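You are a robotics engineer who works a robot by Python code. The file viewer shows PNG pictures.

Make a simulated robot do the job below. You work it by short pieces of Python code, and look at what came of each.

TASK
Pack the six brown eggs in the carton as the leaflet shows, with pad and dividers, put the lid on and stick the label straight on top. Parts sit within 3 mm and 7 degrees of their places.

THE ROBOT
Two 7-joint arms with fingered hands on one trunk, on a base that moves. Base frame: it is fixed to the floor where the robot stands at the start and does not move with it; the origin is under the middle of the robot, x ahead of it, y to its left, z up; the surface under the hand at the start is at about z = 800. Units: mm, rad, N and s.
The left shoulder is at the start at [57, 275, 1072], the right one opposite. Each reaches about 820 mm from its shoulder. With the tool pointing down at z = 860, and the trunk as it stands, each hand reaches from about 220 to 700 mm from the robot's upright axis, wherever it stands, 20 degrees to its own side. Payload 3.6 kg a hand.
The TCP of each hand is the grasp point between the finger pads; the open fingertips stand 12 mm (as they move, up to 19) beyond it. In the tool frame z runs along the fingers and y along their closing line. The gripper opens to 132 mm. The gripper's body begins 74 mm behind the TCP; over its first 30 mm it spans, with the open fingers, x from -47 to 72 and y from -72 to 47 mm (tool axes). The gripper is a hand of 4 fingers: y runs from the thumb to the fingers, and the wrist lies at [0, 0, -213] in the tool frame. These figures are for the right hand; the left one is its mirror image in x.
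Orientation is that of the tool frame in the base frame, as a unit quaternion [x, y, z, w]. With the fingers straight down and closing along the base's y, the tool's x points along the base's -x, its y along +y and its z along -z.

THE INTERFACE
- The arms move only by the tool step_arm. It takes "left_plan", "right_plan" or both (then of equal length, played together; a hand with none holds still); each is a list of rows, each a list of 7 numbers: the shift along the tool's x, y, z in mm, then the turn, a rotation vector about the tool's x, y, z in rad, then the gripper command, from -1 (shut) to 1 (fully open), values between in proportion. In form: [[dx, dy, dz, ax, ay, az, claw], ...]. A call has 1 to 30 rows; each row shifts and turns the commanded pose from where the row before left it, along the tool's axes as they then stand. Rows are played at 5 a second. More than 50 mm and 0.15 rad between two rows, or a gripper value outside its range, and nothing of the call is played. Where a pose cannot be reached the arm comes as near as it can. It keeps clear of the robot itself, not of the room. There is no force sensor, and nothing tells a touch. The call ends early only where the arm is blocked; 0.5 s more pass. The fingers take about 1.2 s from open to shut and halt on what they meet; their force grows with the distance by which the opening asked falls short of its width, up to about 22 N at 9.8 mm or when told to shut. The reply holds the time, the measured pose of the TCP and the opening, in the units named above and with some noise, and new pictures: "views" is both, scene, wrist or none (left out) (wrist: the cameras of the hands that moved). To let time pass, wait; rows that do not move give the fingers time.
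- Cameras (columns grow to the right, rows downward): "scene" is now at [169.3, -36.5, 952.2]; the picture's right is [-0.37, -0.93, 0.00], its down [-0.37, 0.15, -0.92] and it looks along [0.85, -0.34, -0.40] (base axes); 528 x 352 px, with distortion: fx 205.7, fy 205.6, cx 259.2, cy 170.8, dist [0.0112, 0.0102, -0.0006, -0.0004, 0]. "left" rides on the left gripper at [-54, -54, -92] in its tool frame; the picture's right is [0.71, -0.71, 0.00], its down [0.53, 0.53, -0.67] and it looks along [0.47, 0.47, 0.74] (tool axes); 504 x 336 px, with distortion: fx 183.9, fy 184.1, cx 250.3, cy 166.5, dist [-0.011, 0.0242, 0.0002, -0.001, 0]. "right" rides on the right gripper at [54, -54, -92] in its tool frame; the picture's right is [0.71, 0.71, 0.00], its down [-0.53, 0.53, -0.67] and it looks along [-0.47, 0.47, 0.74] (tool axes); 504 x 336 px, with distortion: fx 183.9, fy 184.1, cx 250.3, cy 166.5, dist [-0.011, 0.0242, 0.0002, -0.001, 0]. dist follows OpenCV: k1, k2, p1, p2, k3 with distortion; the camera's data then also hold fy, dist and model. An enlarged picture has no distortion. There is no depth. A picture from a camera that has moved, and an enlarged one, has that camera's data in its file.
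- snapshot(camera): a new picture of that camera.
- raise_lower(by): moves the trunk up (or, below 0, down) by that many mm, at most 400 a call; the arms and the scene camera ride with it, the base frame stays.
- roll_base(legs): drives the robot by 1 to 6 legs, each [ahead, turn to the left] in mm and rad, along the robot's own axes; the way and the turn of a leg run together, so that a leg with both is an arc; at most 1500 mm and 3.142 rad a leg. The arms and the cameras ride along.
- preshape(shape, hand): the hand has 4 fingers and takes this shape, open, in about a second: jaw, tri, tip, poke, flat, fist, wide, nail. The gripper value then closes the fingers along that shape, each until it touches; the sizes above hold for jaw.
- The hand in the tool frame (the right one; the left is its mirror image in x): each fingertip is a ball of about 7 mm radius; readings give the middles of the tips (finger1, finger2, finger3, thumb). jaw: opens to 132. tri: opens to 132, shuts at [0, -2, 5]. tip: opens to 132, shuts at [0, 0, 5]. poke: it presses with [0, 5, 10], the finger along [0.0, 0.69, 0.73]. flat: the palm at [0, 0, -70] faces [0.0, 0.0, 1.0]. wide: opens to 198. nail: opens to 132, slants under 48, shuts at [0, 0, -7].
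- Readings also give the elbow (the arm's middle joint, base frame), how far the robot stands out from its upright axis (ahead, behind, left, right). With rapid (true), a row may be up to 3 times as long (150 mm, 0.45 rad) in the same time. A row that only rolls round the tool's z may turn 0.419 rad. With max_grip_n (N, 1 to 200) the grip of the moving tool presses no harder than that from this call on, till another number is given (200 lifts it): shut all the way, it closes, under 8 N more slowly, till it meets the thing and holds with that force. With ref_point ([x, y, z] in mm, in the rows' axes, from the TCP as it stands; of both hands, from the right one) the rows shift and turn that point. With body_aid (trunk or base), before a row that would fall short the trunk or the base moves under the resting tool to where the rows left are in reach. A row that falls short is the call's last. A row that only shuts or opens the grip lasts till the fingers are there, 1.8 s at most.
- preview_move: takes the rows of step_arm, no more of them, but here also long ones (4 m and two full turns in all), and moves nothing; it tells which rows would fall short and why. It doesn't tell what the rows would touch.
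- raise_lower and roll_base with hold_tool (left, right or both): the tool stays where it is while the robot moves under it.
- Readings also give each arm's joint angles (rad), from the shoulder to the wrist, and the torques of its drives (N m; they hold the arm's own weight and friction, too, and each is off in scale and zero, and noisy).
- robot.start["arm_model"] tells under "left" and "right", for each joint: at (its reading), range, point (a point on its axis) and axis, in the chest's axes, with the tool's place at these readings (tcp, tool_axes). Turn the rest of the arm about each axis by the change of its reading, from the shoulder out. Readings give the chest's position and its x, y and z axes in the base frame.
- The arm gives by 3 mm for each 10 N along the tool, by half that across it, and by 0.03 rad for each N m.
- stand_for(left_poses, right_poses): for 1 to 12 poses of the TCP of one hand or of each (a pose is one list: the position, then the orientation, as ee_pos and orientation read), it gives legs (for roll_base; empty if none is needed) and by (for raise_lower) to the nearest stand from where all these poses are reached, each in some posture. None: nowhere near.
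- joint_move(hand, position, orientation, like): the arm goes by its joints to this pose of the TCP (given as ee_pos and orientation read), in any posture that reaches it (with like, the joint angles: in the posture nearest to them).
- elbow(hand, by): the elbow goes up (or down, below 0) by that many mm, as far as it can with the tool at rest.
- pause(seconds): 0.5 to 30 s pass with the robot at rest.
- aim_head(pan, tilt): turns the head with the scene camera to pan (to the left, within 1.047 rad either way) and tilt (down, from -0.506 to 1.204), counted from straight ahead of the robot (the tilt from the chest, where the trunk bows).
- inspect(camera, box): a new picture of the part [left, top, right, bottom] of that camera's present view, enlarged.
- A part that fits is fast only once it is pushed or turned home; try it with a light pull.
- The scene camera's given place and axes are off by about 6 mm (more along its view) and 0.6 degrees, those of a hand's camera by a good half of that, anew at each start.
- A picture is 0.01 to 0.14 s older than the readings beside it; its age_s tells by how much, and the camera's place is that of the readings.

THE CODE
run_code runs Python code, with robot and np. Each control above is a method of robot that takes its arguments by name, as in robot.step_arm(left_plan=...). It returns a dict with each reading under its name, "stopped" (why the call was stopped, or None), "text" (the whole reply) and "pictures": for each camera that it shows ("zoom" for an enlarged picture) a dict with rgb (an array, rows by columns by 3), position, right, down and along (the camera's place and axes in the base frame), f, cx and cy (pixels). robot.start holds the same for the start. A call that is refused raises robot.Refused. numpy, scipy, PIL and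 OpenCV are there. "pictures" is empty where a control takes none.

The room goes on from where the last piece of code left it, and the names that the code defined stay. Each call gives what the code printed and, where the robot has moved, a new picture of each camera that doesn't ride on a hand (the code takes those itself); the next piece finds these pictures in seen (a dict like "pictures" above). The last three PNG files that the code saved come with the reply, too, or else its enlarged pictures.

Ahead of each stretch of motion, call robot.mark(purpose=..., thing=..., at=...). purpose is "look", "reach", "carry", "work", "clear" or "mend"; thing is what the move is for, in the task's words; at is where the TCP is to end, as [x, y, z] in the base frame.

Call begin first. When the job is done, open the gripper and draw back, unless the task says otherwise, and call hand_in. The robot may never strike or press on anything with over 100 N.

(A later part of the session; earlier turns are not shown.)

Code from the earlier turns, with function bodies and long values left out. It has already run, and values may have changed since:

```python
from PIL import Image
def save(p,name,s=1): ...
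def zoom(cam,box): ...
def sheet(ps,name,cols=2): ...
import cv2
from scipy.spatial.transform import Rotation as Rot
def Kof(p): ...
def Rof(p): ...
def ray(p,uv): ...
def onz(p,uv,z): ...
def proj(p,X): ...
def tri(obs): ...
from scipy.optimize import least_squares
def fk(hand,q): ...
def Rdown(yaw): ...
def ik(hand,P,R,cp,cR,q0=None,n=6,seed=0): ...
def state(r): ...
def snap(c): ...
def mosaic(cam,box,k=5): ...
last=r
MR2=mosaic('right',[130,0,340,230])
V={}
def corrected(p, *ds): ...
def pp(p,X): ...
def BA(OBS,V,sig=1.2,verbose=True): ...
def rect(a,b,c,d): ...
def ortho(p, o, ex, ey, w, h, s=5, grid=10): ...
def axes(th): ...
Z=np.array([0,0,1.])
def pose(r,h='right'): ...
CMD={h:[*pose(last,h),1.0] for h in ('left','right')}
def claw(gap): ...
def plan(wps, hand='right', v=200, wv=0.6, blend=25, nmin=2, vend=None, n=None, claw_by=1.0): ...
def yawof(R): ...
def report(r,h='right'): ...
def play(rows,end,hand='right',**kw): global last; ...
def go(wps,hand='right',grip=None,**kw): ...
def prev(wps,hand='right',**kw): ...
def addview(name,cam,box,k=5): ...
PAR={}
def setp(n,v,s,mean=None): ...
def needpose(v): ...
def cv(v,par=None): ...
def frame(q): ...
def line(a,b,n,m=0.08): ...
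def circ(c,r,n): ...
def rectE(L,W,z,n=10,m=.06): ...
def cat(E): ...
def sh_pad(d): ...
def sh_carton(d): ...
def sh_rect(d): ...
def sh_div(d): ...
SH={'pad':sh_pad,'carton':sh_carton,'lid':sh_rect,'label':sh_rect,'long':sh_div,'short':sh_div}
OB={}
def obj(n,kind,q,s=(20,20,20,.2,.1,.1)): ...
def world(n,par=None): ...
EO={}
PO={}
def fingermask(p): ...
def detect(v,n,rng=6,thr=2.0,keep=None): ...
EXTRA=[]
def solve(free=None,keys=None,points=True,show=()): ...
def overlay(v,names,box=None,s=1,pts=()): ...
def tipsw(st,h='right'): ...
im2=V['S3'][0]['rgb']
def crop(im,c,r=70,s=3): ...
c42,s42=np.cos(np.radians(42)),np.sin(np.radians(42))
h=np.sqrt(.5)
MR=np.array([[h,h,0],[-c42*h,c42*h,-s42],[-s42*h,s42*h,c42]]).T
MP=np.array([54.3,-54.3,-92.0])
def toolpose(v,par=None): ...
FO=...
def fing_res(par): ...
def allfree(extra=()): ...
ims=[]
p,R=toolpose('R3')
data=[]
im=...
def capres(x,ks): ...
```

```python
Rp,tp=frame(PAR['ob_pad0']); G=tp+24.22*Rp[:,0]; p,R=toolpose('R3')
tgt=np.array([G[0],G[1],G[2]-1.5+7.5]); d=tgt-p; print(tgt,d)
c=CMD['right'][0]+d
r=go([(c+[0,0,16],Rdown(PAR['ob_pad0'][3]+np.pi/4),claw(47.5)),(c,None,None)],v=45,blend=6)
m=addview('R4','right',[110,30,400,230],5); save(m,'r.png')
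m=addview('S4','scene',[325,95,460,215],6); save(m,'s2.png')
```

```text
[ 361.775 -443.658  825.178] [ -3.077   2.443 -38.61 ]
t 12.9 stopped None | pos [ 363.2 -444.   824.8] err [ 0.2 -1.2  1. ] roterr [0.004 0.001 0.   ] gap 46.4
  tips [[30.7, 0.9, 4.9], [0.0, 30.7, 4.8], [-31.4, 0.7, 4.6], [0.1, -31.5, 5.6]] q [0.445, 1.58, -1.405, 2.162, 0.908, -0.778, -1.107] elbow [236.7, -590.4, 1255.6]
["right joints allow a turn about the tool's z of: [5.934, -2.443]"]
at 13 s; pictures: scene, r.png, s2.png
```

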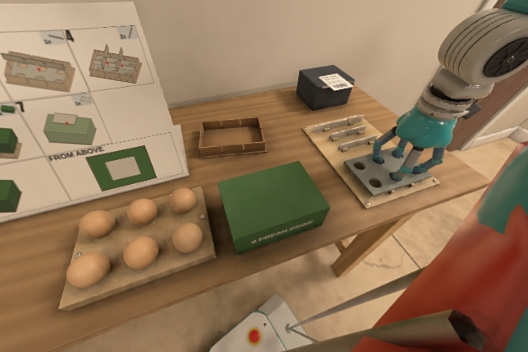

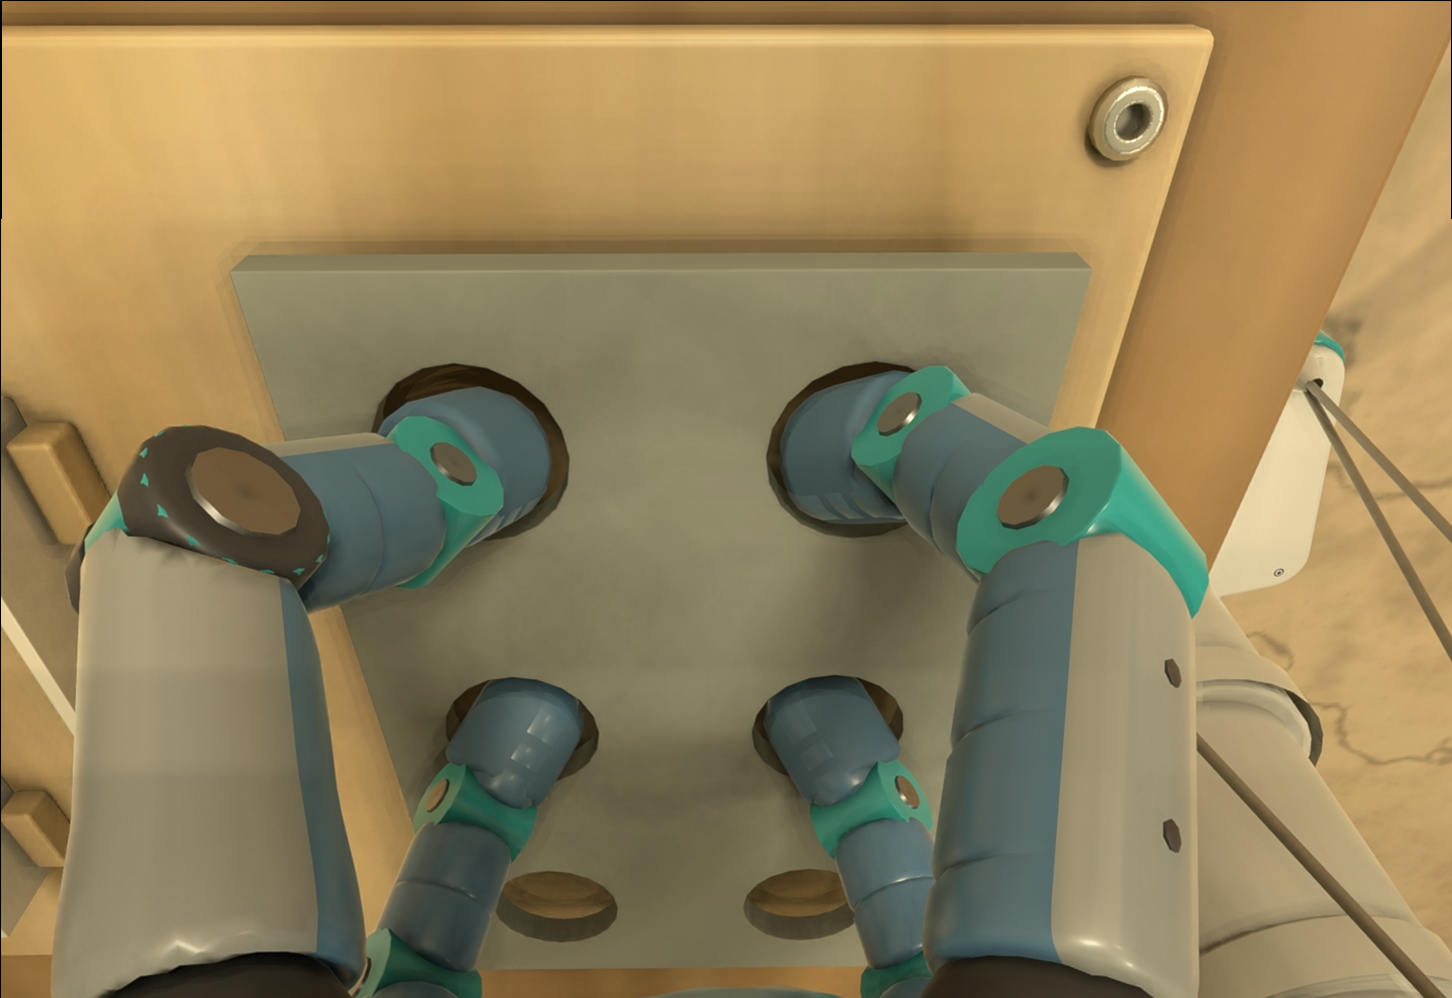

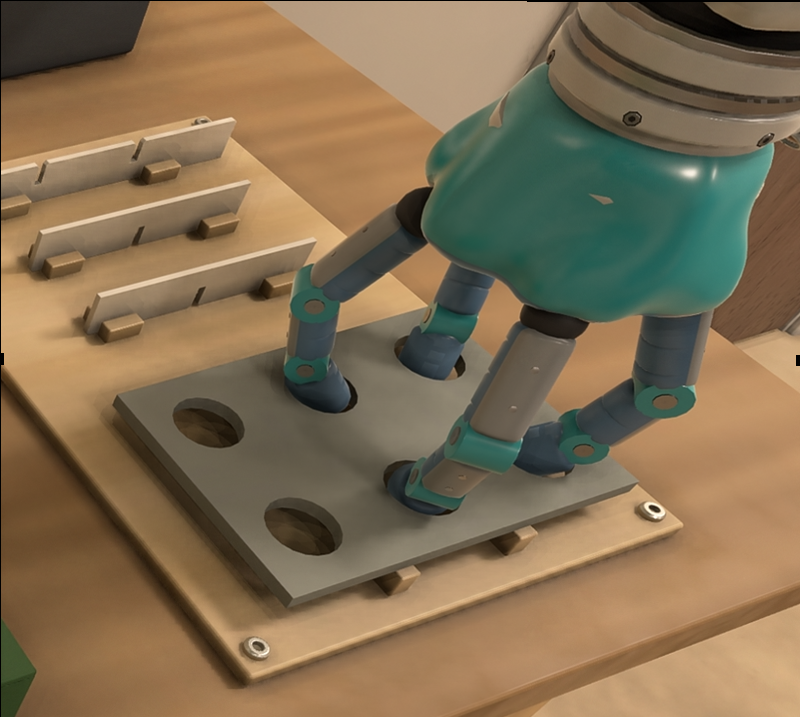

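```python
obj('pad1','pad',[*PAR['ob_pad0'],0,0])
PO['scrNR'].update(R4=(1129,120),S4=(652,510)); PO['scrNL'].update(S4=(256,647))
for v in('R4','S4'):
    for rng in (14,5,3):
        detect(v,'pad0',rng); solve([needpose(v)],[(v,'pad0')],points=False)
    print(v,PAR[needpose(v)])
solve(allfree(),show=('cam','ob_pad','pose_R4','pose_S4'))
p,R=toolpose('R4'); Rp,tp=frame(PAR['ob_pad0']); print('tool in pad frame',Rp.T@(p-tp),Rot.from_matrix(R@CMD['right'][1].T).as_rotvec(),p-CMD['right'][0])
```

```text
R4 [-0.008  0.482  0.014 -0.001 -0.     0.001]
S4 [ 0.062  0.125  0.085 -0.     0.    -0.   ]
cam_right [ 3.7072  0.793  -6.2236 -0.0017  0.0058  0.0057] sd [0.2554 0.8827 1.0212 0.0011 0.0016 0.0015]
cam_scene [ 3.2279  8.559  -9.3152 -0.005   0.0047  0.0079] sd [0.9063 1.0995 1.1264 0.0012 0.0018 0.0015]
ob_pad0 [ 368.1472 -420.4134  819.1264   -0.2677] sd [0.3717 0.3756 1.3028 0.0019]
pose_R4 [-0.0211  0.3012  0.0424 -0.0011 -0.0001  0.0007] sd [0.3887 0.4075 0.3652 0.0013 0.0015 0.0012]
pose_S4 [ 0.0513  0.1129  0.0641 -0.0003  0.0001 -0.0001] sd [0.4721 0.5015 0.5204 0.0014 0.0013 0.0013]
{'MS1:pad0': (120, 0.06), 'MS2:pad0': (120, 0.06), 'S3:pad0': (111, 0.08), 'R3:pad0': (88, 0.16), 'MR1:pad0': (69, 0.12), 'zr2:pad0': (68, 0.13), 'zs3:pad0': (120, 0.12), 'MS1:carton0': (112, 0.15), 'MS2:carton0': (109, 0.16), 'MR1:carton0': (112, 0.1), 'MR2:carton0': (112, 0.11), 'zr0:carton0': (112, 0.08), 'MS1:lid0': (56, 0.15), 'MS2:lid0': (56, 0.07), 'MR1:lid0': (53, 0.18), 'MS1:label0': (56, 0.17), 'MS2:label0': (56, 0.1), 'S3:label0': (56, 0.06), 'MR1:label0': (30, 0.17), 'MR2:label0': (29, 0.08), 'zr3:label0': (46, 0.09), 'R4:pad0': (76, 0.13), 'S4:pad0': (66, 0.07)}
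tool in pad frame [23.773  0.168  6.105] [0.002 0.001 0.   ] [-0.941 -0.615  1.442]
at 13 s; pictures: none, as the robot has not moved
```

```python
def grip(c,n=None,hand='right',rows=1):
    p,R,_=CMD[hand]
    return play([[0,0,0,0,0,0,float(c)]]*rows,[p,R,c],hand,**({'max_grip_n':n} if n else {}))
r=grip(-1,10)
robot.mark(purpose='carry',thing='pad',at=[638,-235,815])
r=go([(CMD['right'][0]+[0,0,30],None,None)],v=60)
m=addview('R5','right',[110,30,400,230],5); save(m,'r.png')
m=addview('S5','scene',[325,85,460,205],6); save(m,'s2.png')
```

```text
t 13.8 stopped None | pos [ 363.2 -444.3  825.1] err [ 0.2 -1.5  1.3] roterr [0.004 0.001 0.   ] gap 33.4
  tips [[25.1, 0.2, 6.6], [0.4, 24.3, 4.8], [-24.6, 0.5, 5.2], [-0.5, -24.4, 6.6]] q [0.445, 1.581, -1.405, 2.162, 0.909, -0.778, -1.107] elbow [236.7, -590.4, 1255.6]
["right joints allow a turn about the tool's z of: [5.934, -2.443]"]
t 15.3 stopped None | pos [ 362.3 -443.6  855.8] err [-0.7 -0.8  2. ] roterr [0.004 0.001 0.   ] gap 35.4
  tips [[24.3, 0.5, 4.7], [-0.6, 24.0, 5.3], [-24.0, 0.5, 5.3], [0.0, -23.6, 4.4]] q [0.473, 1.663, -1.386, 2.243, 0.965, -0.798, -1.124] elbow [233.7, -593.4, 1283.3]
["right joints allow a turn about the tool's z of: [4.189, -1.92]"]
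at 15 s; pictures: scene, r.png, s2.png
```

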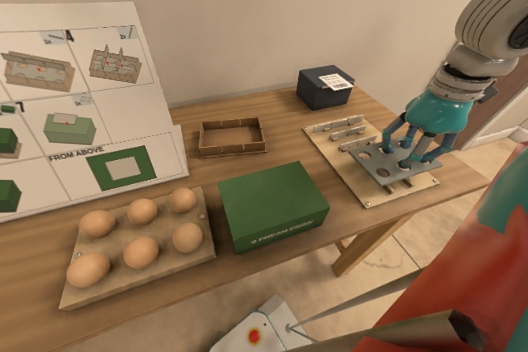

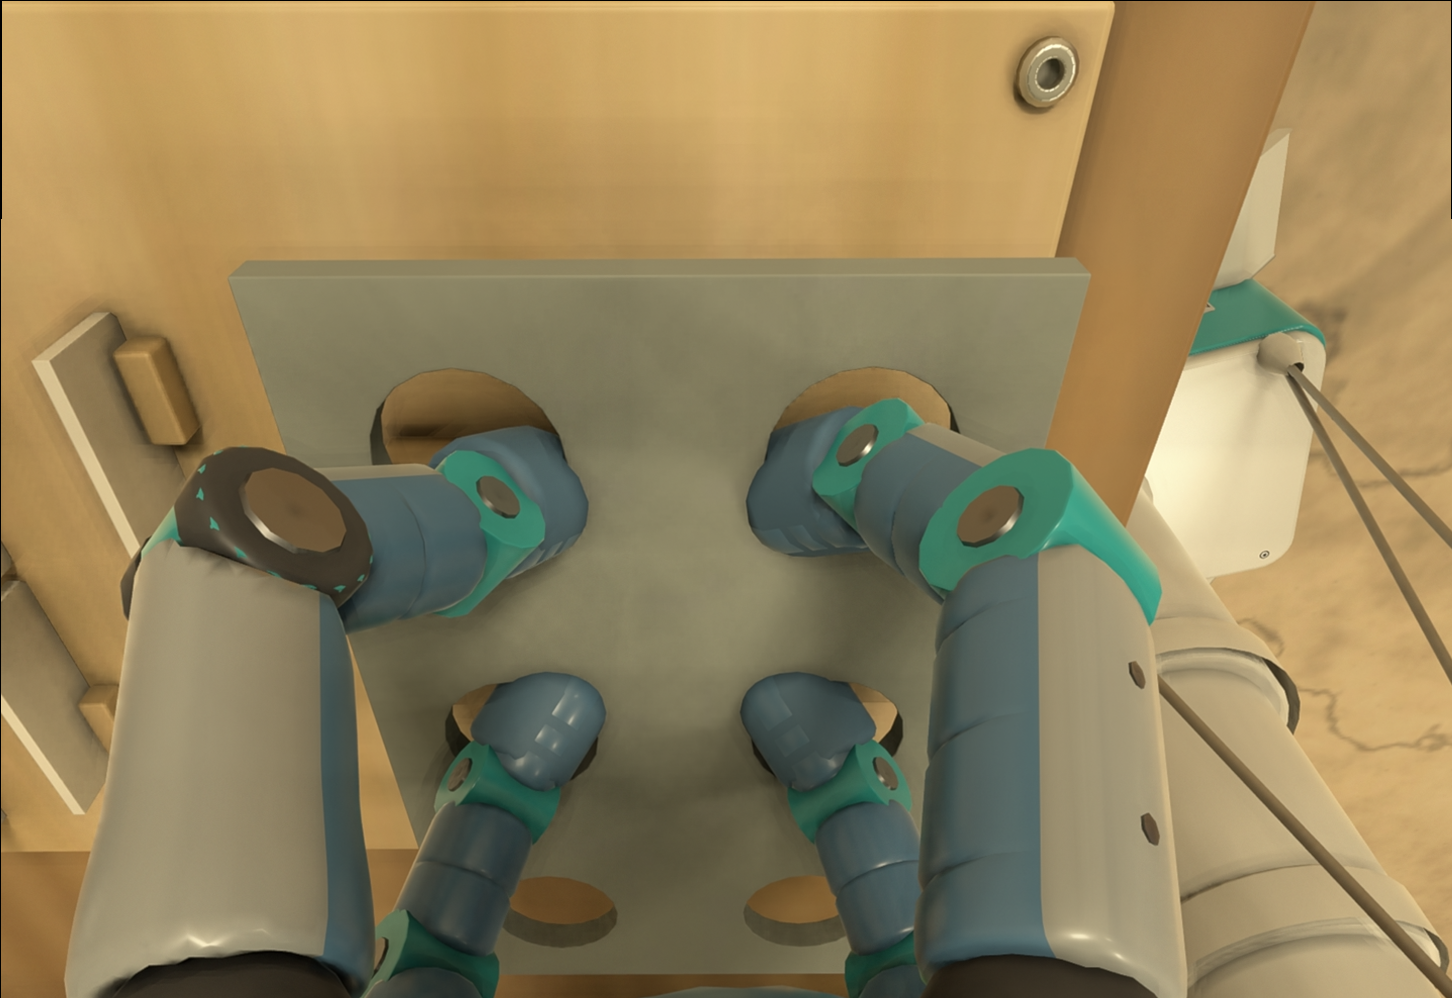

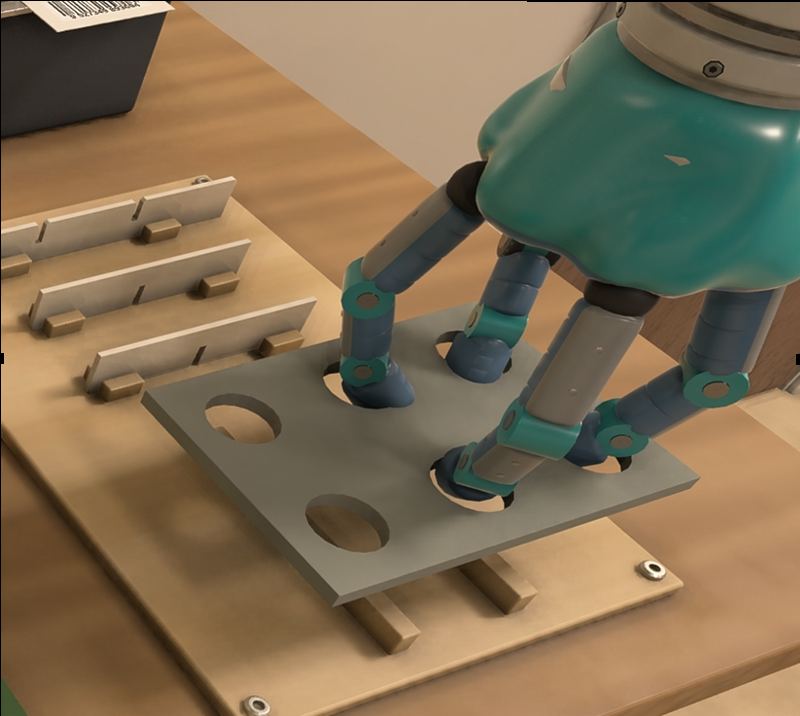

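```python
def mat2q(R,t):
    th=np.arctan2(R[1,1],R[0,1]); R0_,_=frame([0,0,0,th]); 
    for _ in range(3):
        a=Rot.from_matrix(R0_.T@R).as_rotvec(); th+=a[2]; R0_,_=frame([0,0,0,th])
    a=Rot.from_matrix(R0_.T@R).as_rotvec(); return np.array([*t,th,a[0],a[1]])
def inhand(v,n):
    p,R=toolpose(v); Ro,to=frame(PAR['ob_'+n]); return R.T@Ro,R.T@(to-p)
def place_from_hand(v,H):
    p,R=toolpose(v); return mat2q(R@H[0],p+R@H[1])
def track(n,views,rngs=(14,6,3),alsopose=()):
    for rng in rngs:
        for v in views: detect(v,n,rng)
        solve(['ob_'+n]+[needpose(v) for v in alsopose],[(v,n) for v in views],points=False)
    print(n,np.array2string(PAR['ob_'+n],precision=4),[(v,len(EO[(v,n)][0])) for v in views if (v,n) in EO])
H=inhand('R4','pad0'); obj('pad1','pad',place_from_hand('R5',H))
PO['scrNR'].update(R5=(1048,72),S5=(653,569)); PO['scrNL'].update(S5=(256,705))
track('pad1',['R5']); track('pad1',['R5','S5'],(8,4,3),alsopose=['S5'])
solve(allfree(),show=('ob_pad1',))
H5=inhand('R5','pad1'); print(H[1],H5[1],Rot.from_matrix(H[0].T@H5[0]).as_rotvec())
def cmd_for(H,Rt,tt,v):
    # commanded pose that puts the held part at (Rt,tt), keeping the offset seen in view v
    Rtool=Rt@H[0].T; ptool=tt-Rtool@H[1]; p,R=toolpose(v); cp_,cR_=V[v][0]['cmd']
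    return cp_+(ptool-p),(Rtool@R.T)@cR_
V['R5'][0]['cmd']=(CMD['right'][0].copy(),CMD['right'][1].copy())
def addview(name,cam,box,k=5):
    m=mosaic(cam,box,k); m['st']=state(last); h=cam if cam!='scene' else 'right'; m['cmd']=(CMD[h][0].copy(),CMD[h][1].copy()); V[name]=(m,cam,name); return m
Rc,tc=frame(PAR['ob_carton0']); cp_,cR_=cmd_for(H5,Rc,tc+[0,0,22],'R5'); print(cp_,yawof(cR_))
p0=CMD['right'][0]
W2=[(p0+[20,8,45],None,None),(cp_+[-25,-20,45],cR_,None),(cp_,None,None)]
prev(W2,v=170)
```

```text
pad1 [ 368.4809 -419.8788  850.7955   -0.2644   -0.0079    0.0058] [('R5', 65)]
pad1 [ 368.4764 -419.8772  850.7938   -0.2645   -0.0074    0.0058] [('R5', 65), ('S5', 76)]
ob_pad1 [ 368.2278 -420.0448  850.406    -0.2645   -0.0074    0.0054] sd [0.3764 0.401  1.3229 0.0023 0.0023 0.0017]
{'MS1:pad0': (120, 0.06), 'MS2:pad0': (120, 0.06), 'S3:pad0': (111, 0.08), 'R3:pad0': (88, 0.17), 'MR1:pad0': (69, 0.12), 'zr2:pad0': (68, 0.14), 'zs3:pad0': (120, 0.12), 'MS1:carton0': (112, 0.16), 'MS2:carton0': (109, 0.15), 'MR1:carton0': (112, 0.1), 'MR2:carton0': (112, 0.11), 'zr0:carton0': (112, 0.07), 'MS1:lid0': (56, 0.15), 'MS2:lid0': (56, 0.07), 'MR1:lid0': (53, 0.18), 'MS1:label0': (56, 0.18), 'MS2:label0': (56, 0.1), 'S3:label0': (56, 0.06), 'MR1:label0': (30, 0.16), 'MR2:label0': (29, 0.08), 'zr3:label0': (46, 0.1), 'R4:pad0': (76, 0.14), 'S4:pad0': (66, 0.07), 'R5:pad1': (65, 0.14), 'S5:pad1': (76, 0.1)}
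[-16.689  16.913   6.156] [-17.049  17.09    5.447] [-0.007  0.006  0.002]
[ 639.44  -234.673  851.749] 0.31091279836639485
17 [28.77   8.907 16.865  0.001  0.     0.021]
every row is in reach
right fingertips at the last pose, as now bent (base frame): [[616.0, -243.0, 848.0], [631.0, -213.0, 848.0], [661.0, -228.0, 848.0], [646.0, -257.0, 848.0]]
at 15 s; pictures: scene
```

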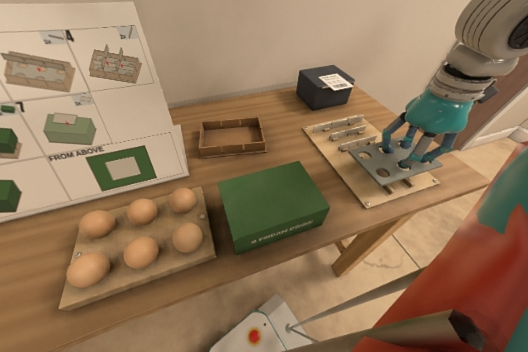

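```python
cp_,cR_=cmd_for(H5,Rc,tc+[0,0,15],'R5')
r=go([(p0+[20,8,45],None,None),(cp_+[-25,-20,50],cR_,None),(cp_,None,None)],v=170)
m=addview('R6','right',[110,30,400,250],5); save(m,'r.png')
m=addview('S6','scene',[170,60,380,175],6); save(m,'s2.png')
```

```text
t 19.1 stopped None | pos [ 637.1 -234.1  847.3] err [-2.3  0.6  2.6] roterr [-0.003 -0.002  0.002] gap 35.3
  tips [[24.3, 0.5, 4.7], [-0.6, 24.0, 5.3], [-24.0, 0.5, 5.3], [0.0, -23.6, 4.4]] q [1.0, 0.742, -1.29, 1.421, 1.236, -1.274, -0.99] elbow [442.0, -425.3, 1159.9]
["right joints allow a turn about the tool's z of: [4.887, -1.92]"]
at 19 s; pictures: scene, r.png, s2.png
```

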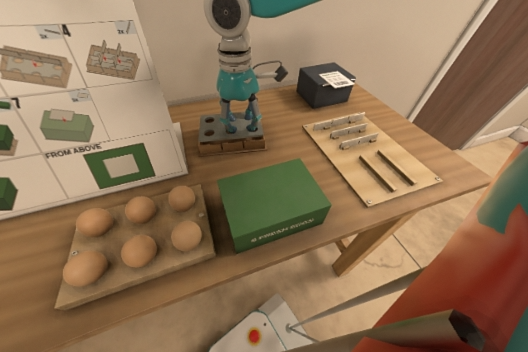

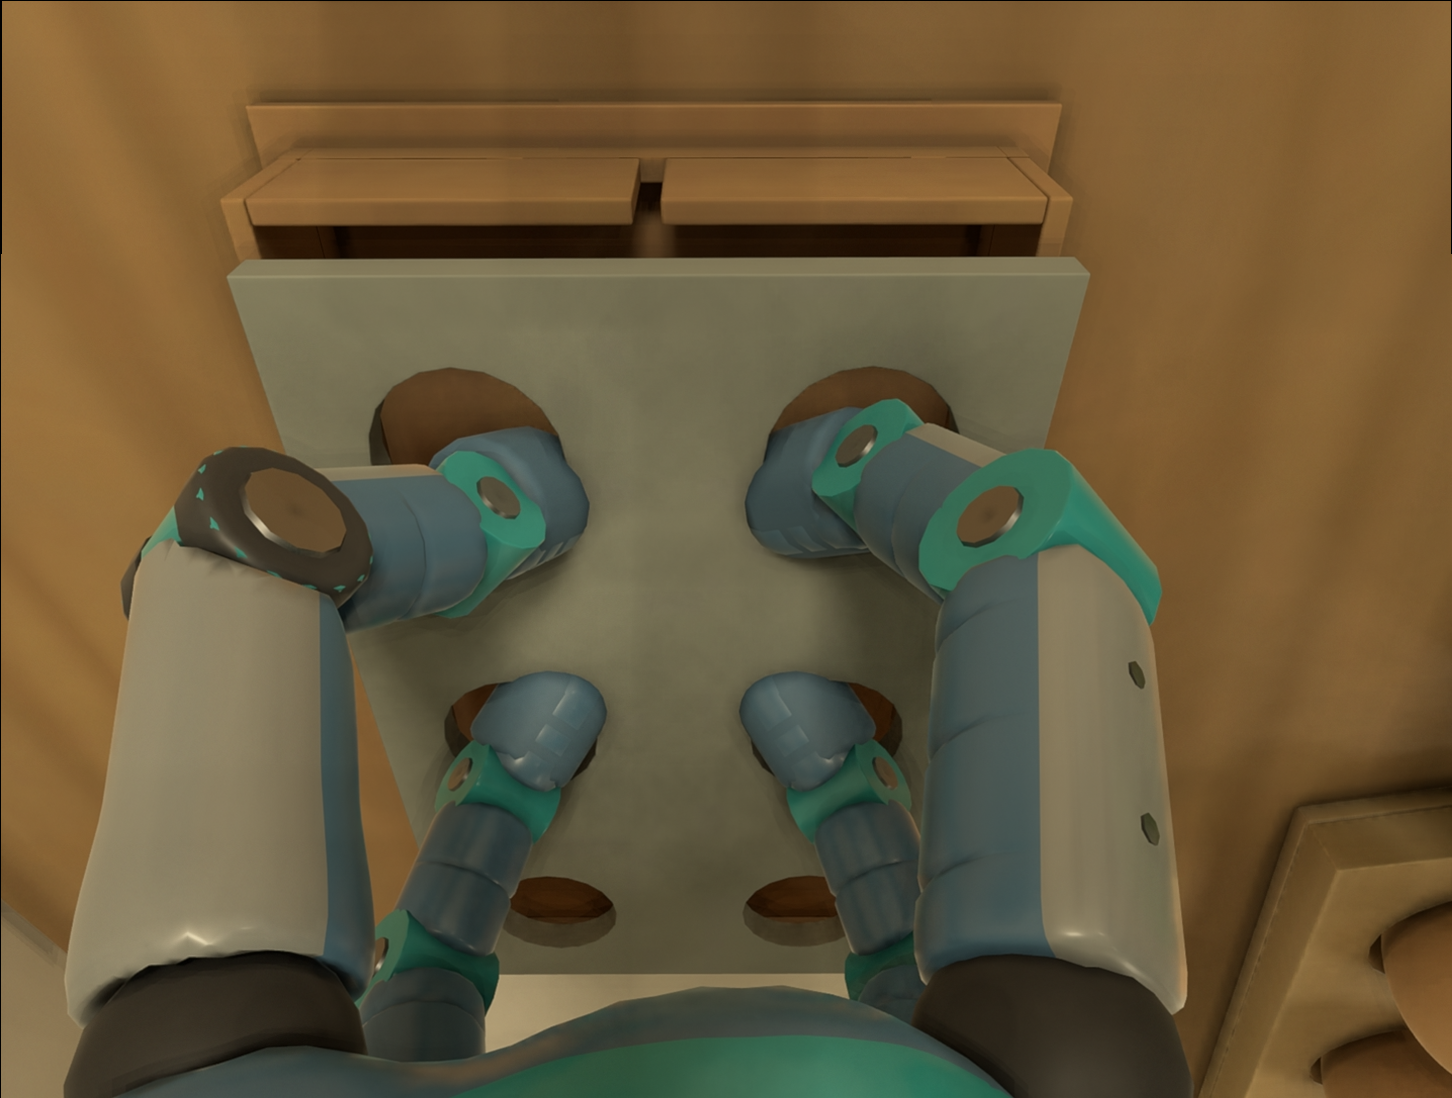

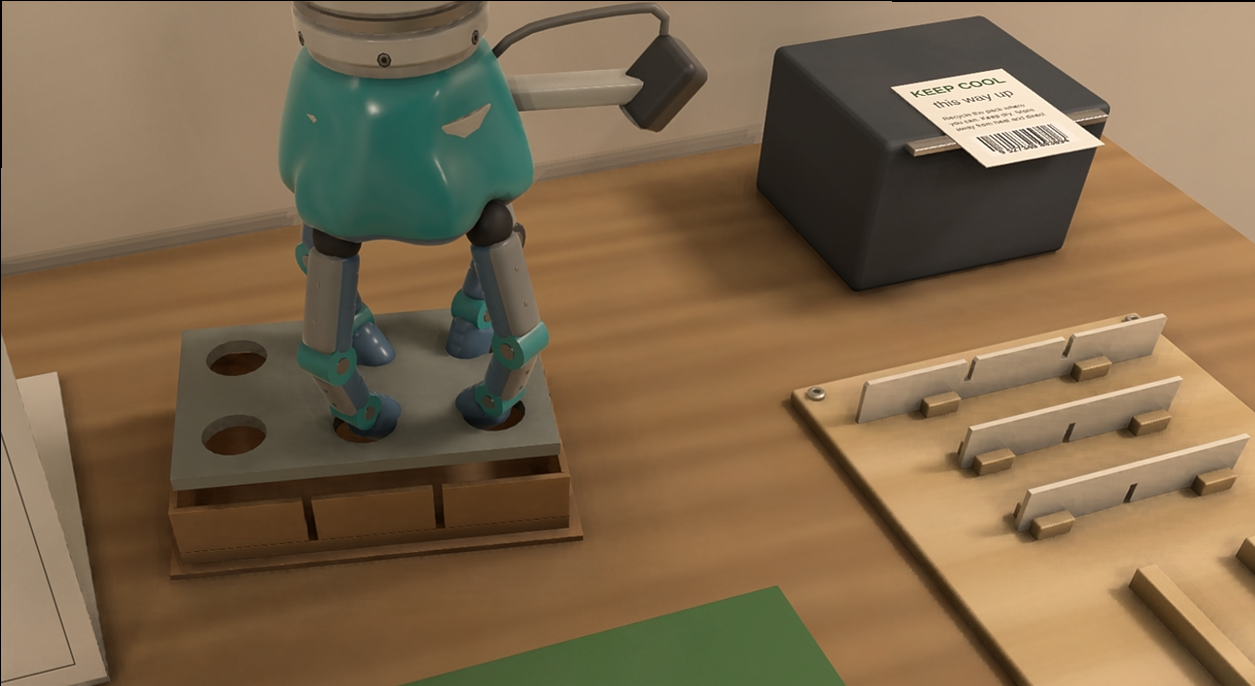

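```python
def sh_carton(d):
    L,W,t,FL,FW,Hh,sw,pt=d
    E=rectE(L,W,0,14)+rectE(L-2*t,W-2*t,0,14)+rectE(FL,FW,-Hh,14)
    for s in(-1,1):
        for e in(-1,1):
            E.append(line((s*(L/2-t),e*sw/2,0),(s*L/2,e*sw/2,0),2,.35))
            for k in(-1,1): E.append(line((k*pt/2+e*sw/2,s*(W/2-t),0),(k*pt/2+e*sw/2,s*W/2,0),2,.35))
    return cat(E)
SH['carton']=sh_carton
d=PAR['dim_carton']; setp('dim_carton',[*d[:3],158.8,110.3,26,3.5,48.45],[2,2,.3,3,3,3,.5,.3])
def boxof(n):
    k=OB[n]; d=PAR['dim_'+k]; R,t=frame(PAR['ob_'+n])
    h={'pad':5,'carton':26,'lid':62,'label':.2,'long':20,'short':20}[k]
    return R,t,np.array([-d[0]/2,-d[1]/2,-h]),np.array([d[0]/2,d[1]/2,0])
def hidden(v,Xw,box,mg):
    R,t,lo,hi=box; lo=lo-mg; hi=hi+mg; o=R.T@(cv(v)['position']-t); X_=(Xw-t)@R; d=X_-o
    with np.errstate(divide='ignore',invalid='ignore'): a=(lo-o)/d; b=(hi-o)/d
    t0=np.minimum(a,b).max(1); t1=np.maximum(a,b).min(1)
    return (t0<t1)&(t0<1)&(t1>0)
OCC={}
_detect=detect
def detect(v,n,rng=6,thr=2.0):
    Xw=world(n)[0]; hid=np.zeros(len(Xw),bool)
    for o in OCC.get(v,[]):
        if o!=n and not(OB[o]=='carton' and OB[n]=='carton'): hid|=hidden(v,Xw,boxof(o),1.2)
    if OB[n]=='carton':
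        hid[112:168]|=hidden(v,Xw,boxof(n),1.0)[112:168]
        Xo=SH['carton'](PAR['dim_carton'])[0]
        hid[:112]|=((np.abs(Xo[:,1])<3.5)|(np.abs(np.abs(Xo[:,0])-24.2)<3.5))[:112]
    _detect(v,n,rng,thr,lambda i,uv:not hid[i])
obj('pad2','pad',place_from_hand('R6',H5)); OCC['R6']=['pad2']; OCC['S6']=['pad2']
PO['scrFL'].update(S6=(816,393))
for rng in(8,4): detect('S6','label0',rng); detect('S6','carton0',rng); solve([needpose('S6')],[('S6','label0'),('S6','carton0')],points=False)
track('pad2',['R6'],(6,3))
for rng in(14,8,4): detect('R6','carton0',rng); solve([needpose('R6')],[('R6','carton0')],points=False)
PAR['ob_pad2']=place_from_hand('R6',H5); track('pad2',['R6'],(4,3))
for rng in (6,3):
    for v in['MS1','MS2','MR1','MR2','zr0','S6','R6']: detect(v,'carton0',rng if v!='R6' else rng+2)
    detect('S6','pad2',rng)
    solve(allfree(),show=('cam','ob_pad2','ob_carton','dim_carton','dim_pad','pose_R6','pose_S6') if rng==3 else ())
def rel(a,b):
    Ra,ta=frame(PAR['ob_'+a]);Rb,tb=frame(PAR['ob_'+b]); print(a,'in',b,(Rb.T@(ta-tb)).round(2),Rot.from_matrix(Rb.T@Ra).as_rotvec().round(4))
rel('pad2','carton0')
Image.fromarray(overlay('R6',['pad2','carton0'],[150,60,1200,1000])).save('r.png');Image.fromarray(overlay('S6',['pad2','carton0'],[130,280,630,600],2)).save('s2.png')
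```

```text
pad2 [ 646.9243 -213.1414  840.9821   -0.4703    0.0012   -0.0049] [('R6', 64)]
pad2 [ 647.6498 -212.9286  841.1405   -0.4707    0.0017   -0.0043] [('R6', 64)]
cam_right [ 3.6847  0.8876 -6.2795 -0.0014  0.0059  0.0057] sd [0.223  0.8374 0.9525 0.001  0.0014 0.0013]
cam_scene [ 3.3367  8.5203 -9.1579 -0.0051  0.005   0.0077] sd [0.7168 0.9967 1.0177 0.0011 0.0014 0.0013]
dim_carton [148.8506 100.3002   2.9644 158.8961 109.9618  26.1689   3.423   48.3823] sd [0.2065 0.1699 0.0463 0.2383 0.2934 0.1673 0.1056 0.1558]
dim_pad [141.3613  92.99    48.451   11.9011] sd [0.1961 0.139  0.0689 0.0229]
ob_carton0 [ 649.1062 -213.877   826.4137   -0.4706] sd [0.4684 0.5043 1.2523 0.0016]
ob_pad2 [ 647.3461 -213.0469  841.544    -0.4704    0.002    -0.0055] sd [0.4686 0.5019 1.253  0.0019 0.0022 0.0018]
pose_R6 [-0.2764  0.5289 -0.1041  0.0005 -0.0005 -0.0003] sd [0.4472 0.379  0.4132 0.0015 0.0016 0.0013]
pose_S6 [-0.0472  0.0476  0.2831 -0.0002  0.0004 -0.0002] sd [0.471  0.4574 0.4167 0.0011 0.0011 0.001 ]
{'MS1:pad0': (120, 0.08), 'MS2:pad0': (120, 0.05), 'S3:pad0': (111, 0.07), 'R3:pad0': (88, 0.16), 'MR1:pad0': (69, 0.13), 'zr2:pad0': (68, 0.15), 'zs3:pad0': (120, 0.12), 'MS1:carton0': (150, 0.16), 'MS2:carton0': (138, 0.15), 'MR1:carton0': (148, 0.14), 'MR2:carton0': (161, 0.12), 'zr0:carton0': (148, 0.07), 'MS1:lid0': (56, 0.16), 'MS2:lid0': (56, 0.08), 'MR1:lid0': (53, 0.16), 'MS1:label0': (56, 0.18), 'MS2:label0': (56, 0.14), 'S3:label0': (56, 0.06), 'MR1:label0': (30, 0.22), 'MR2:label0': (29, 0.07), 'zr3:label0': (46, 0.1), 'R4:pad0': (76, 0.15), 'S4:pad0': (66, 0.06), 'R5:pad1': (65, 0.15), 'S5:pad1': (76, 0.09), 'S6:label0': (56, 0.04), 'S6:carton0': (56, 0.28), 'R6:pad2': (64, 0.14), 'R6:carton0': (42, 0.14), 'S6:pad2': (70, 0.11)}
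pad2 in carton0 [ 0.06 -1.95 15.13] [ 0.002 -0.005  0.   ]
at 19 s; pictures: r.png, s2.png
```

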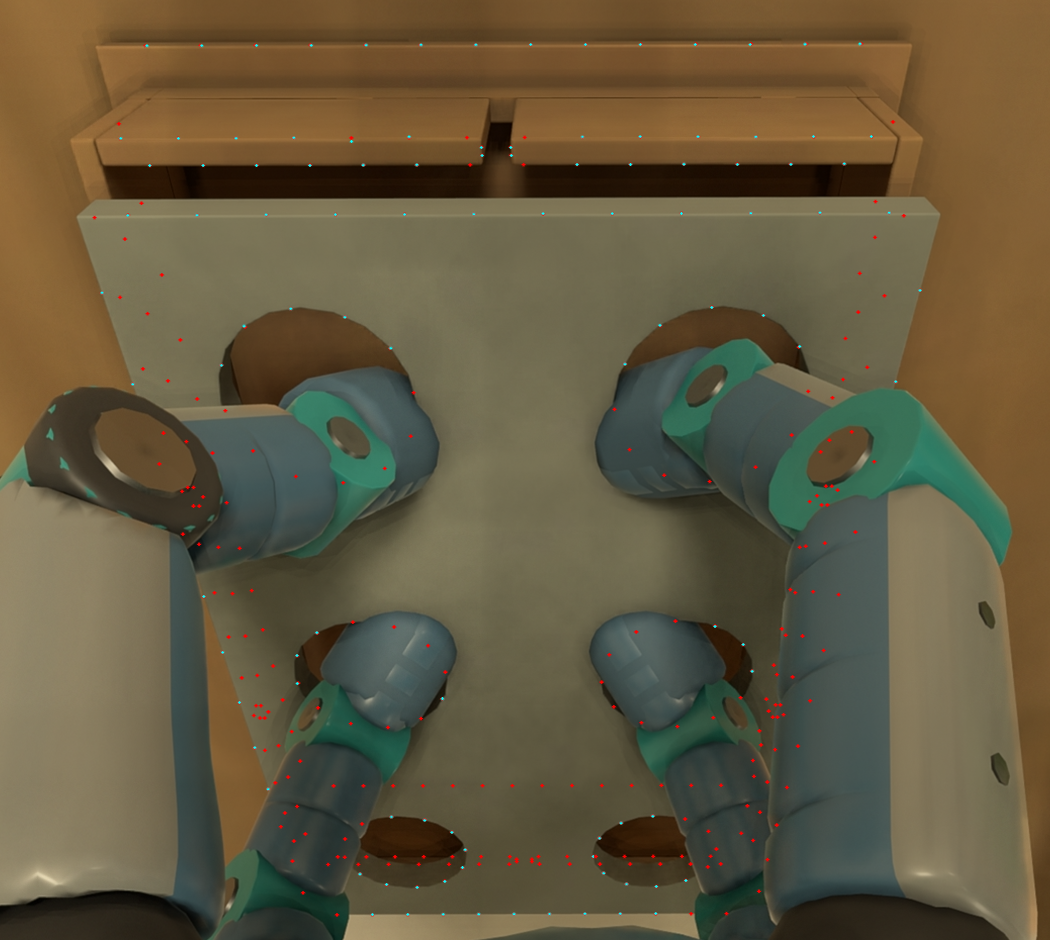

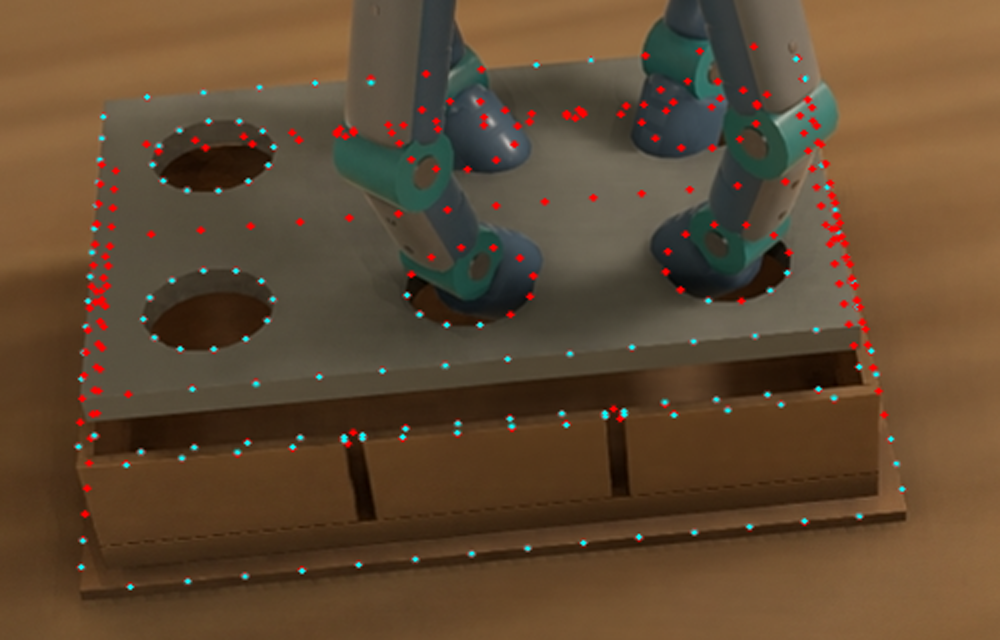

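```python
Rc,tc=frame(PAR['ob_carton0']); H6=inhand('R6','pad2')
cp_,cR_=cmd_for(H6,Rc,tc+[0,0,7],'R6'); print(cp_-CMD['right'][0])
r=go([(cp_+[0,0,3],cR_,None),(cp_,None,None)],v=25,blend=2)
def check_held(i,held,kind,Hh,base,rbox=[110,30,400,250],sbox=[180,90,290,170],others=(),rng=(8,4,3),freebase=False):
    rv,sv='R%d'%i,'S%d'%i
    if rv not in V: addview(rv,'right',rbox,5); addview(sv,'scene',sbox,6)
    OCC[rv]=OCC[sv]=[held,*others]
    if held: obj(held,kind,place_from_hand(rv,Hh)); track(held,[rv],(6,3)); Hh=inhand(rv,held)
    for g in rng:
        for v in(rv,sv):
            detect(v,base,g); solve([needpose(v)],[(v,base)],points=False)
        if held: PAR['ob_'+held]=place_from_hand(rv,Hh)
    if held:
        for g in(4,3):
            for v in(rv,sv): detect(v,held,g); detect(v,base,g)
            solve(['ob_'+held,needpose(rv),needpose(sv)],[(v,n) for v in(rv,sv) for n in(held,base)],points=False,show=('pose',) if g==3 else ())
        rel(held,base); return inhand(rv,held)
H7=check_held(7,'pad3','pad',H6,'carton0')
Image.fromarray(overlay('R7',['pad3','carton0'],[150,60,1200,1000])).save('r.png');Image.fromarray(overlay('S7',['pad3','carton0'],None,1.5)).save('s2.png')
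```

```text
[ 1.75  -0.859 -8.263]
t 20.4 stopped None | pos [ 639.6 -237.4  837.6] err [-1.6 -1.9  1.1] roterr [ 0.001 -0.001  0.001] gap 35.4
  tips [[24.3, 0.5, 4.7], [-0.6, 24.0, 5.3], [-24.0, 0.5, 5.3], [0.0, -23.6, 4.4]] q [0.988, 0.73, -1.29, 1.389, 1.23, -1.25, -1.009] elbow [441.9, -425.4, 1153.3]
["right joints allow a turn about the tool's z of: [4.887, -1.92]"]
pad3 [ 649.7414 -214.6585  832.8443   -0.4696    0.0069    0.001 ] [('R7', 64)]
pose_R7 [-0.2146  0.0348  0.2319  0.0014 -0.001   0.0006] sd [0.1922 0.1637 0.1275 0.0011 0.0014 0.0011]
pose_S7 [ 0.0454  0.0212  0.3847 -0.0004  0.0002  0.0002] sd [0.4785 0.4799 0.3974 0.0011 0.001  0.0011]
{'R7:pad3': (64, 0.18), 'R7:carton0': (34, 0.23), 'S7:pad3': (70, 0.12), 'S7:carton0': (71, 0.14)}
pad3 in carton0 [0.33 1.3  6.11] [ 0.007 -0.    -0.   ]
at 20 s; pictures: scene, r.png, s2.png
```

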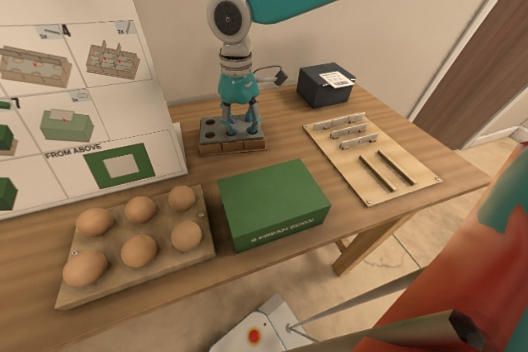

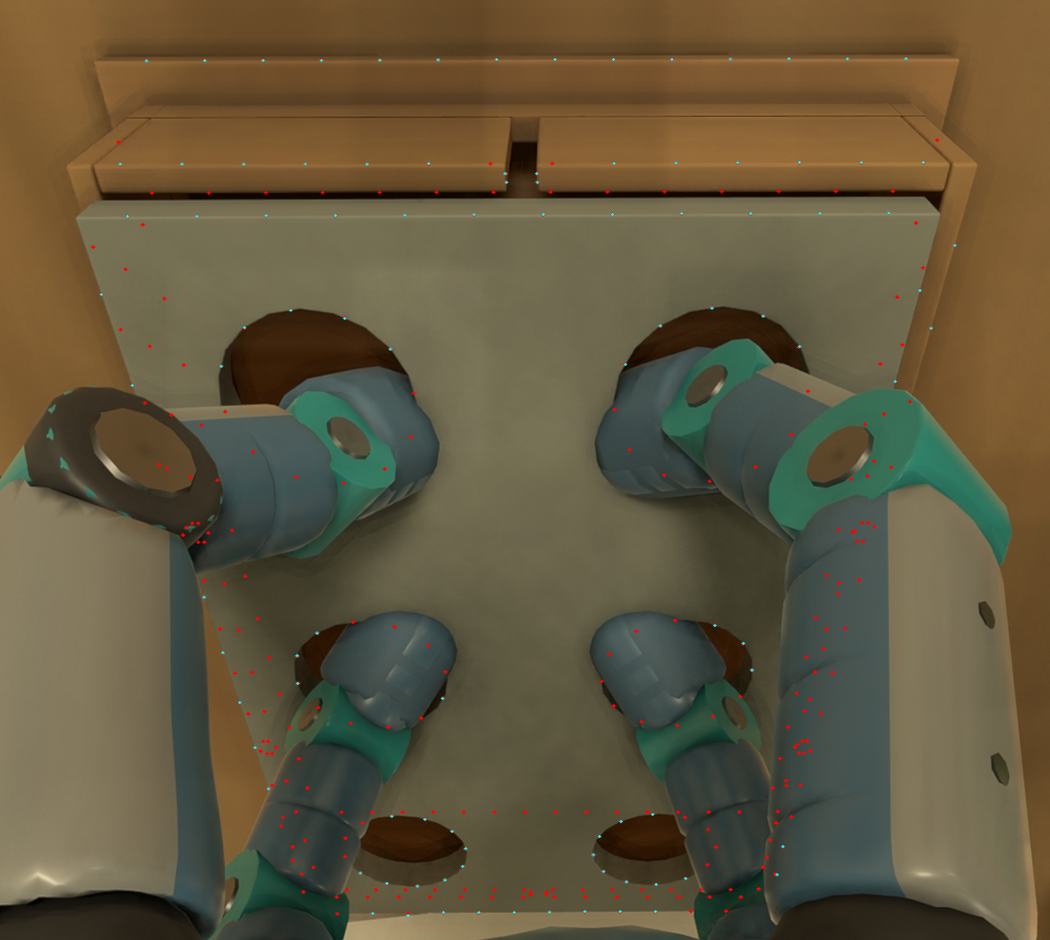

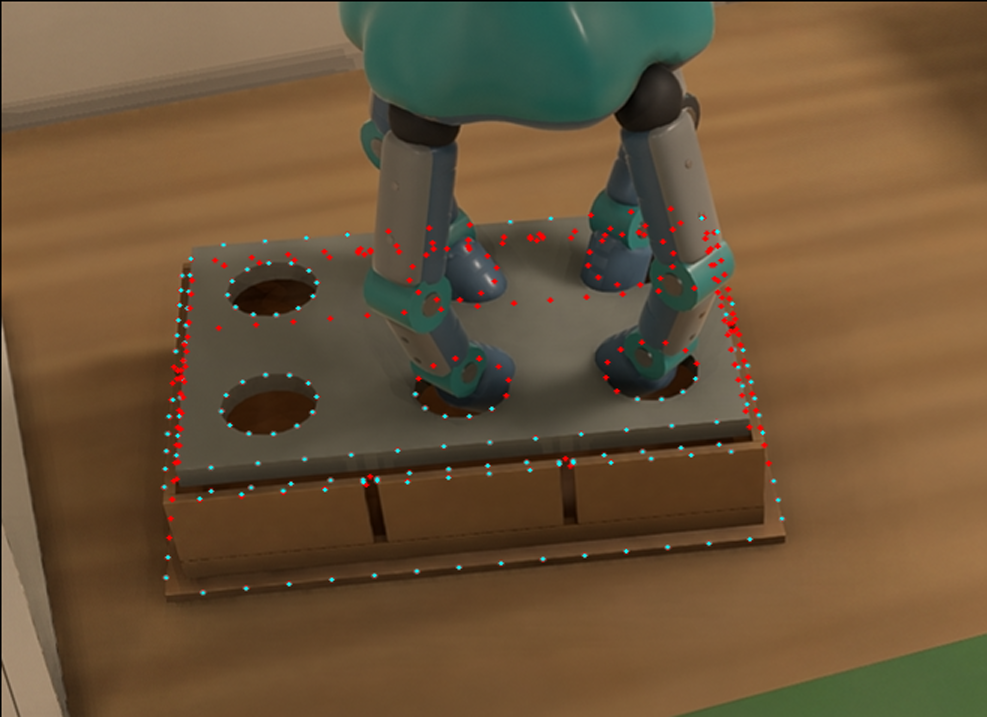

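```python
def shift(ds,hand='right',rot=None,c=None,**kw):
    # rows given as world offsets from the present command
    p0,R0_,c0=CMD[hand]; p,R=p0,R0_; rows=[]; n=len(ds)
    for k,d in enumerate(ds):
        q=p0+np.array(d,float); Q=R0_ if rot is None else Rot.from_rotvec(np.array(rot)*min(1,(k+1)/min(2,n))).as_matrix()@R0_
        rows.append([float(a) for a in(*(R.T@(q-p)),*Rot.from_matrix(R.T@Q).as_rotvec(),c0 if c is None else c)]); p,R=q,Q
    return play(rows,[p,R,c0 if c is None else c],hand,**kw)
e=-Rc@np.array([0.33,1.3,0])
r=shift([e+[0,0,2],e+[0,0,0.5],e+[0,0,-1.2],e+[0,0,-2.8]])
H8=check_held(8,'pad4','pad',H7,'carton0')
print(H8[1]-H7[1],Rot.from_matrix(H7[0].T@H8[0]).as_rotvec())
Image.fromarray(overlay('R8',['pad4','carton0'],[150,60,1200,600])).save('r.png');Image.fromarray(overlay('S8',[],None,1.5)).save('s2.png')
```

```text
t 22.4 stopped None | pos [ 640.5 -236.1  833.7] err [ 0.3 -1.5  0. ] roterr [-0.004 -0.006  0.001] gap 35.2
  tips [[24.3, 0.5, 4.7], [-0.6, 24.0, 5.3], [-24.0, 0.5, 5.3], [0.0, -23.6, 4.4]] q [0.983, 0.726, -1.292, 1.386, 1.225, -1.246, -1.007] elbow [439.1, -426.4, 1149.1]
["right joints allow a turn about the tool's z of: [4.887, -1.92]"]
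pad4 [ 650.5322 -214.4637  829.5552   -0.4729    0.0107   -0.0001] [('R8', 65)]
pose_R8 [ 0.7164 -1.0008  0.1198 -0.0024  0.0017 -0.0008] sd [0.1942 0.2032 0.1682 0.0014 0.0015 0.0012]
pose_S8 [ 0.0737 -0.0306  0.2327 -0.0005 -0.0002  0.0005] sd [0.4766 0.4764 0.393  0.001  0.001  0.0011]
{'R8:pad4': (65, 0.21), 'R8:carton0': (31, 1.04), 'S8:pad4': (71, 0.12), 'S8:carton0': (75, 0.11)}
pad4 in carton0 [0.35 0.57 2.68] [ 0.01   0.002 -0.   ]
[ 0.095 -0.034 -0.138] [ 0.003 -0.002  0.   ]
at 22 s; pictures: scene, r.png, s2.png
```

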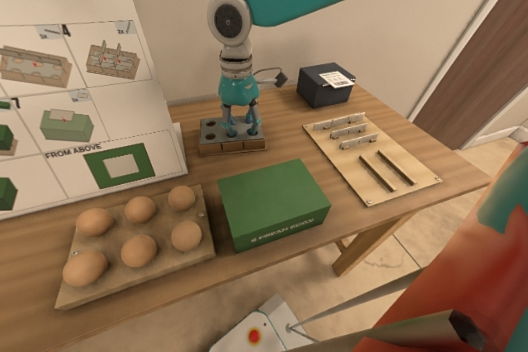

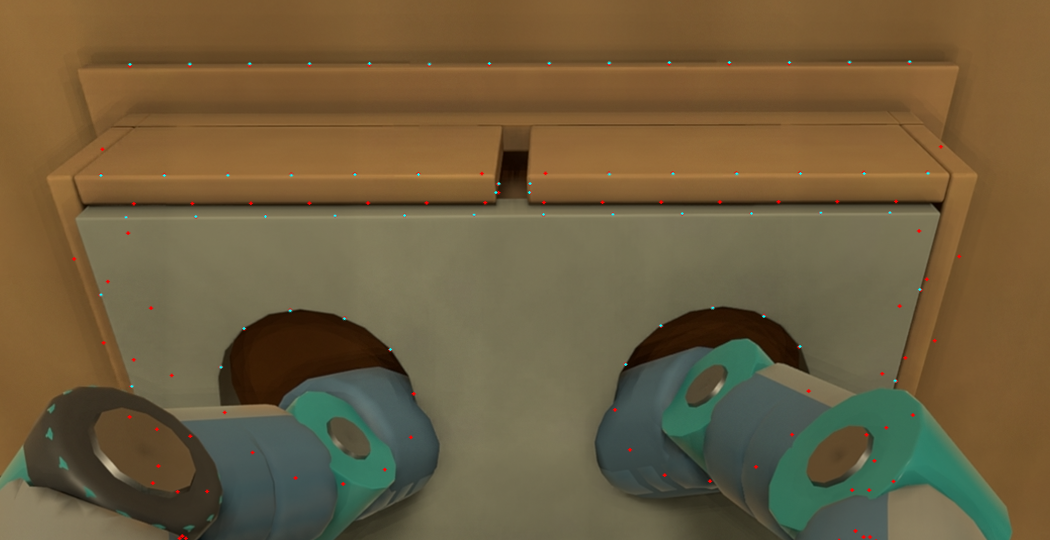

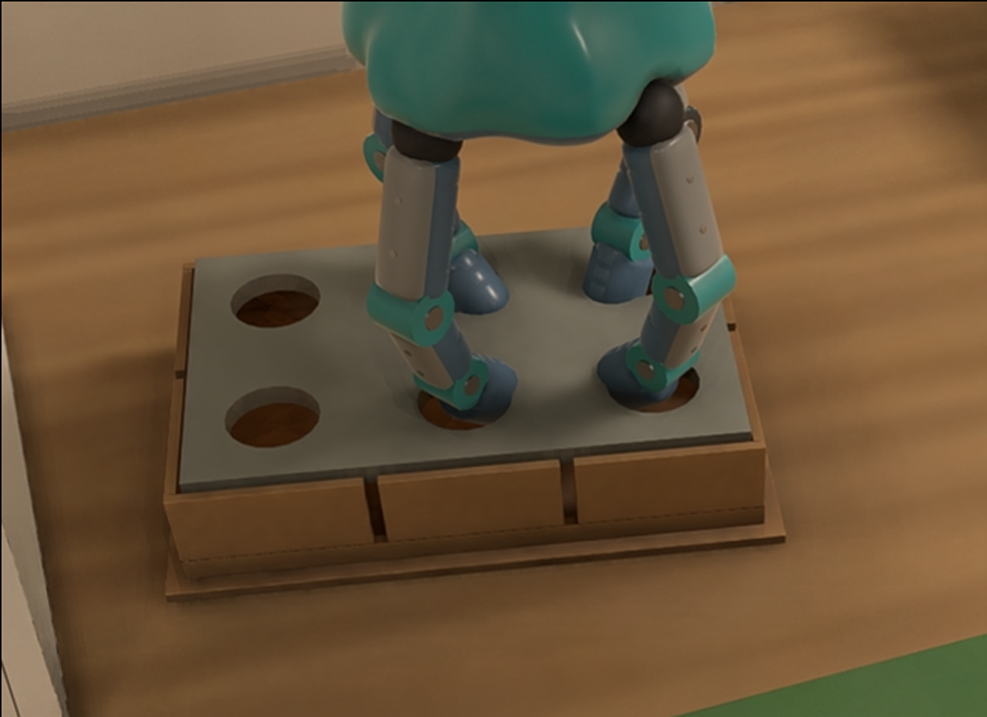

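```python
e=-Rc@np.array([0.2,0.4,0])
r=go([(CMD['right'][0]+e+[0,0,-17.6],None,None)],v=22)
H9=check_held(9,'pad5','pad',H8,'carton0')
print(H9[1]-H7[1],Rot.from_matrix(H7[0].T@H9[0]).as_rotvec())
Image.fromarray(overlay('R9',['pad5','carton0'],[50,60,1400,1000])).save('r.png');Image.fromarray(overlay('S9',[],None,1.5)).save('s2.png')
```

```text
t 24.3 stopped None | pos [ 638.4 -235.7  816.3] err [-1.5 -1.4  0.2] roterr [ 0.002 -0.003  0.001] gap 35.2
  tips [[24.3, 0.5, 4.7], [-0.6, 24.0, 5.3], [-24.0, 0.5, 5.3], [0.0, -23.6, 4.4]] q [0.962, 0.696, -1.3, 1.339, 1.21, -1.216, -1.025] elbow [439.2, -420.1, 1139.0]
["right joints allow a turn about the tool's z of: [4.887, -1.92]"]
pad5 [ 650.1528 -212.6452  811.6533   -0.4695    0.0089   -0.0023] [('R9', 53)]
pose_R9 [0.5205 0.192  0.0162 0.0009 0.0003 0.0013] sd [0.1705 0.1501 0.0818 0.0012 0.0014 0.0011]
pose_S9 [ 0.0489 -0.199   0.2604 -0.0003  0.001   0.0002] sd [0.4696 0.4444 0.3752 0.001  0.001  0.0011]
{'R9:pad5': (53, 0.12), 'R9:carton0': (36, 0.41), 'S9:pad5': (47, 1.0), 'S9:carton0': (120, 0.16)}
pad5 in carton0 [ -1.66  -0.17 -14.76] [ 0.008 -0.003  0.   ]
[-0.029  0.028 -0.031] [ 0.004 -0.001 -0.   ]
at 24 s; pictures: scene, r.png, s2.png
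```

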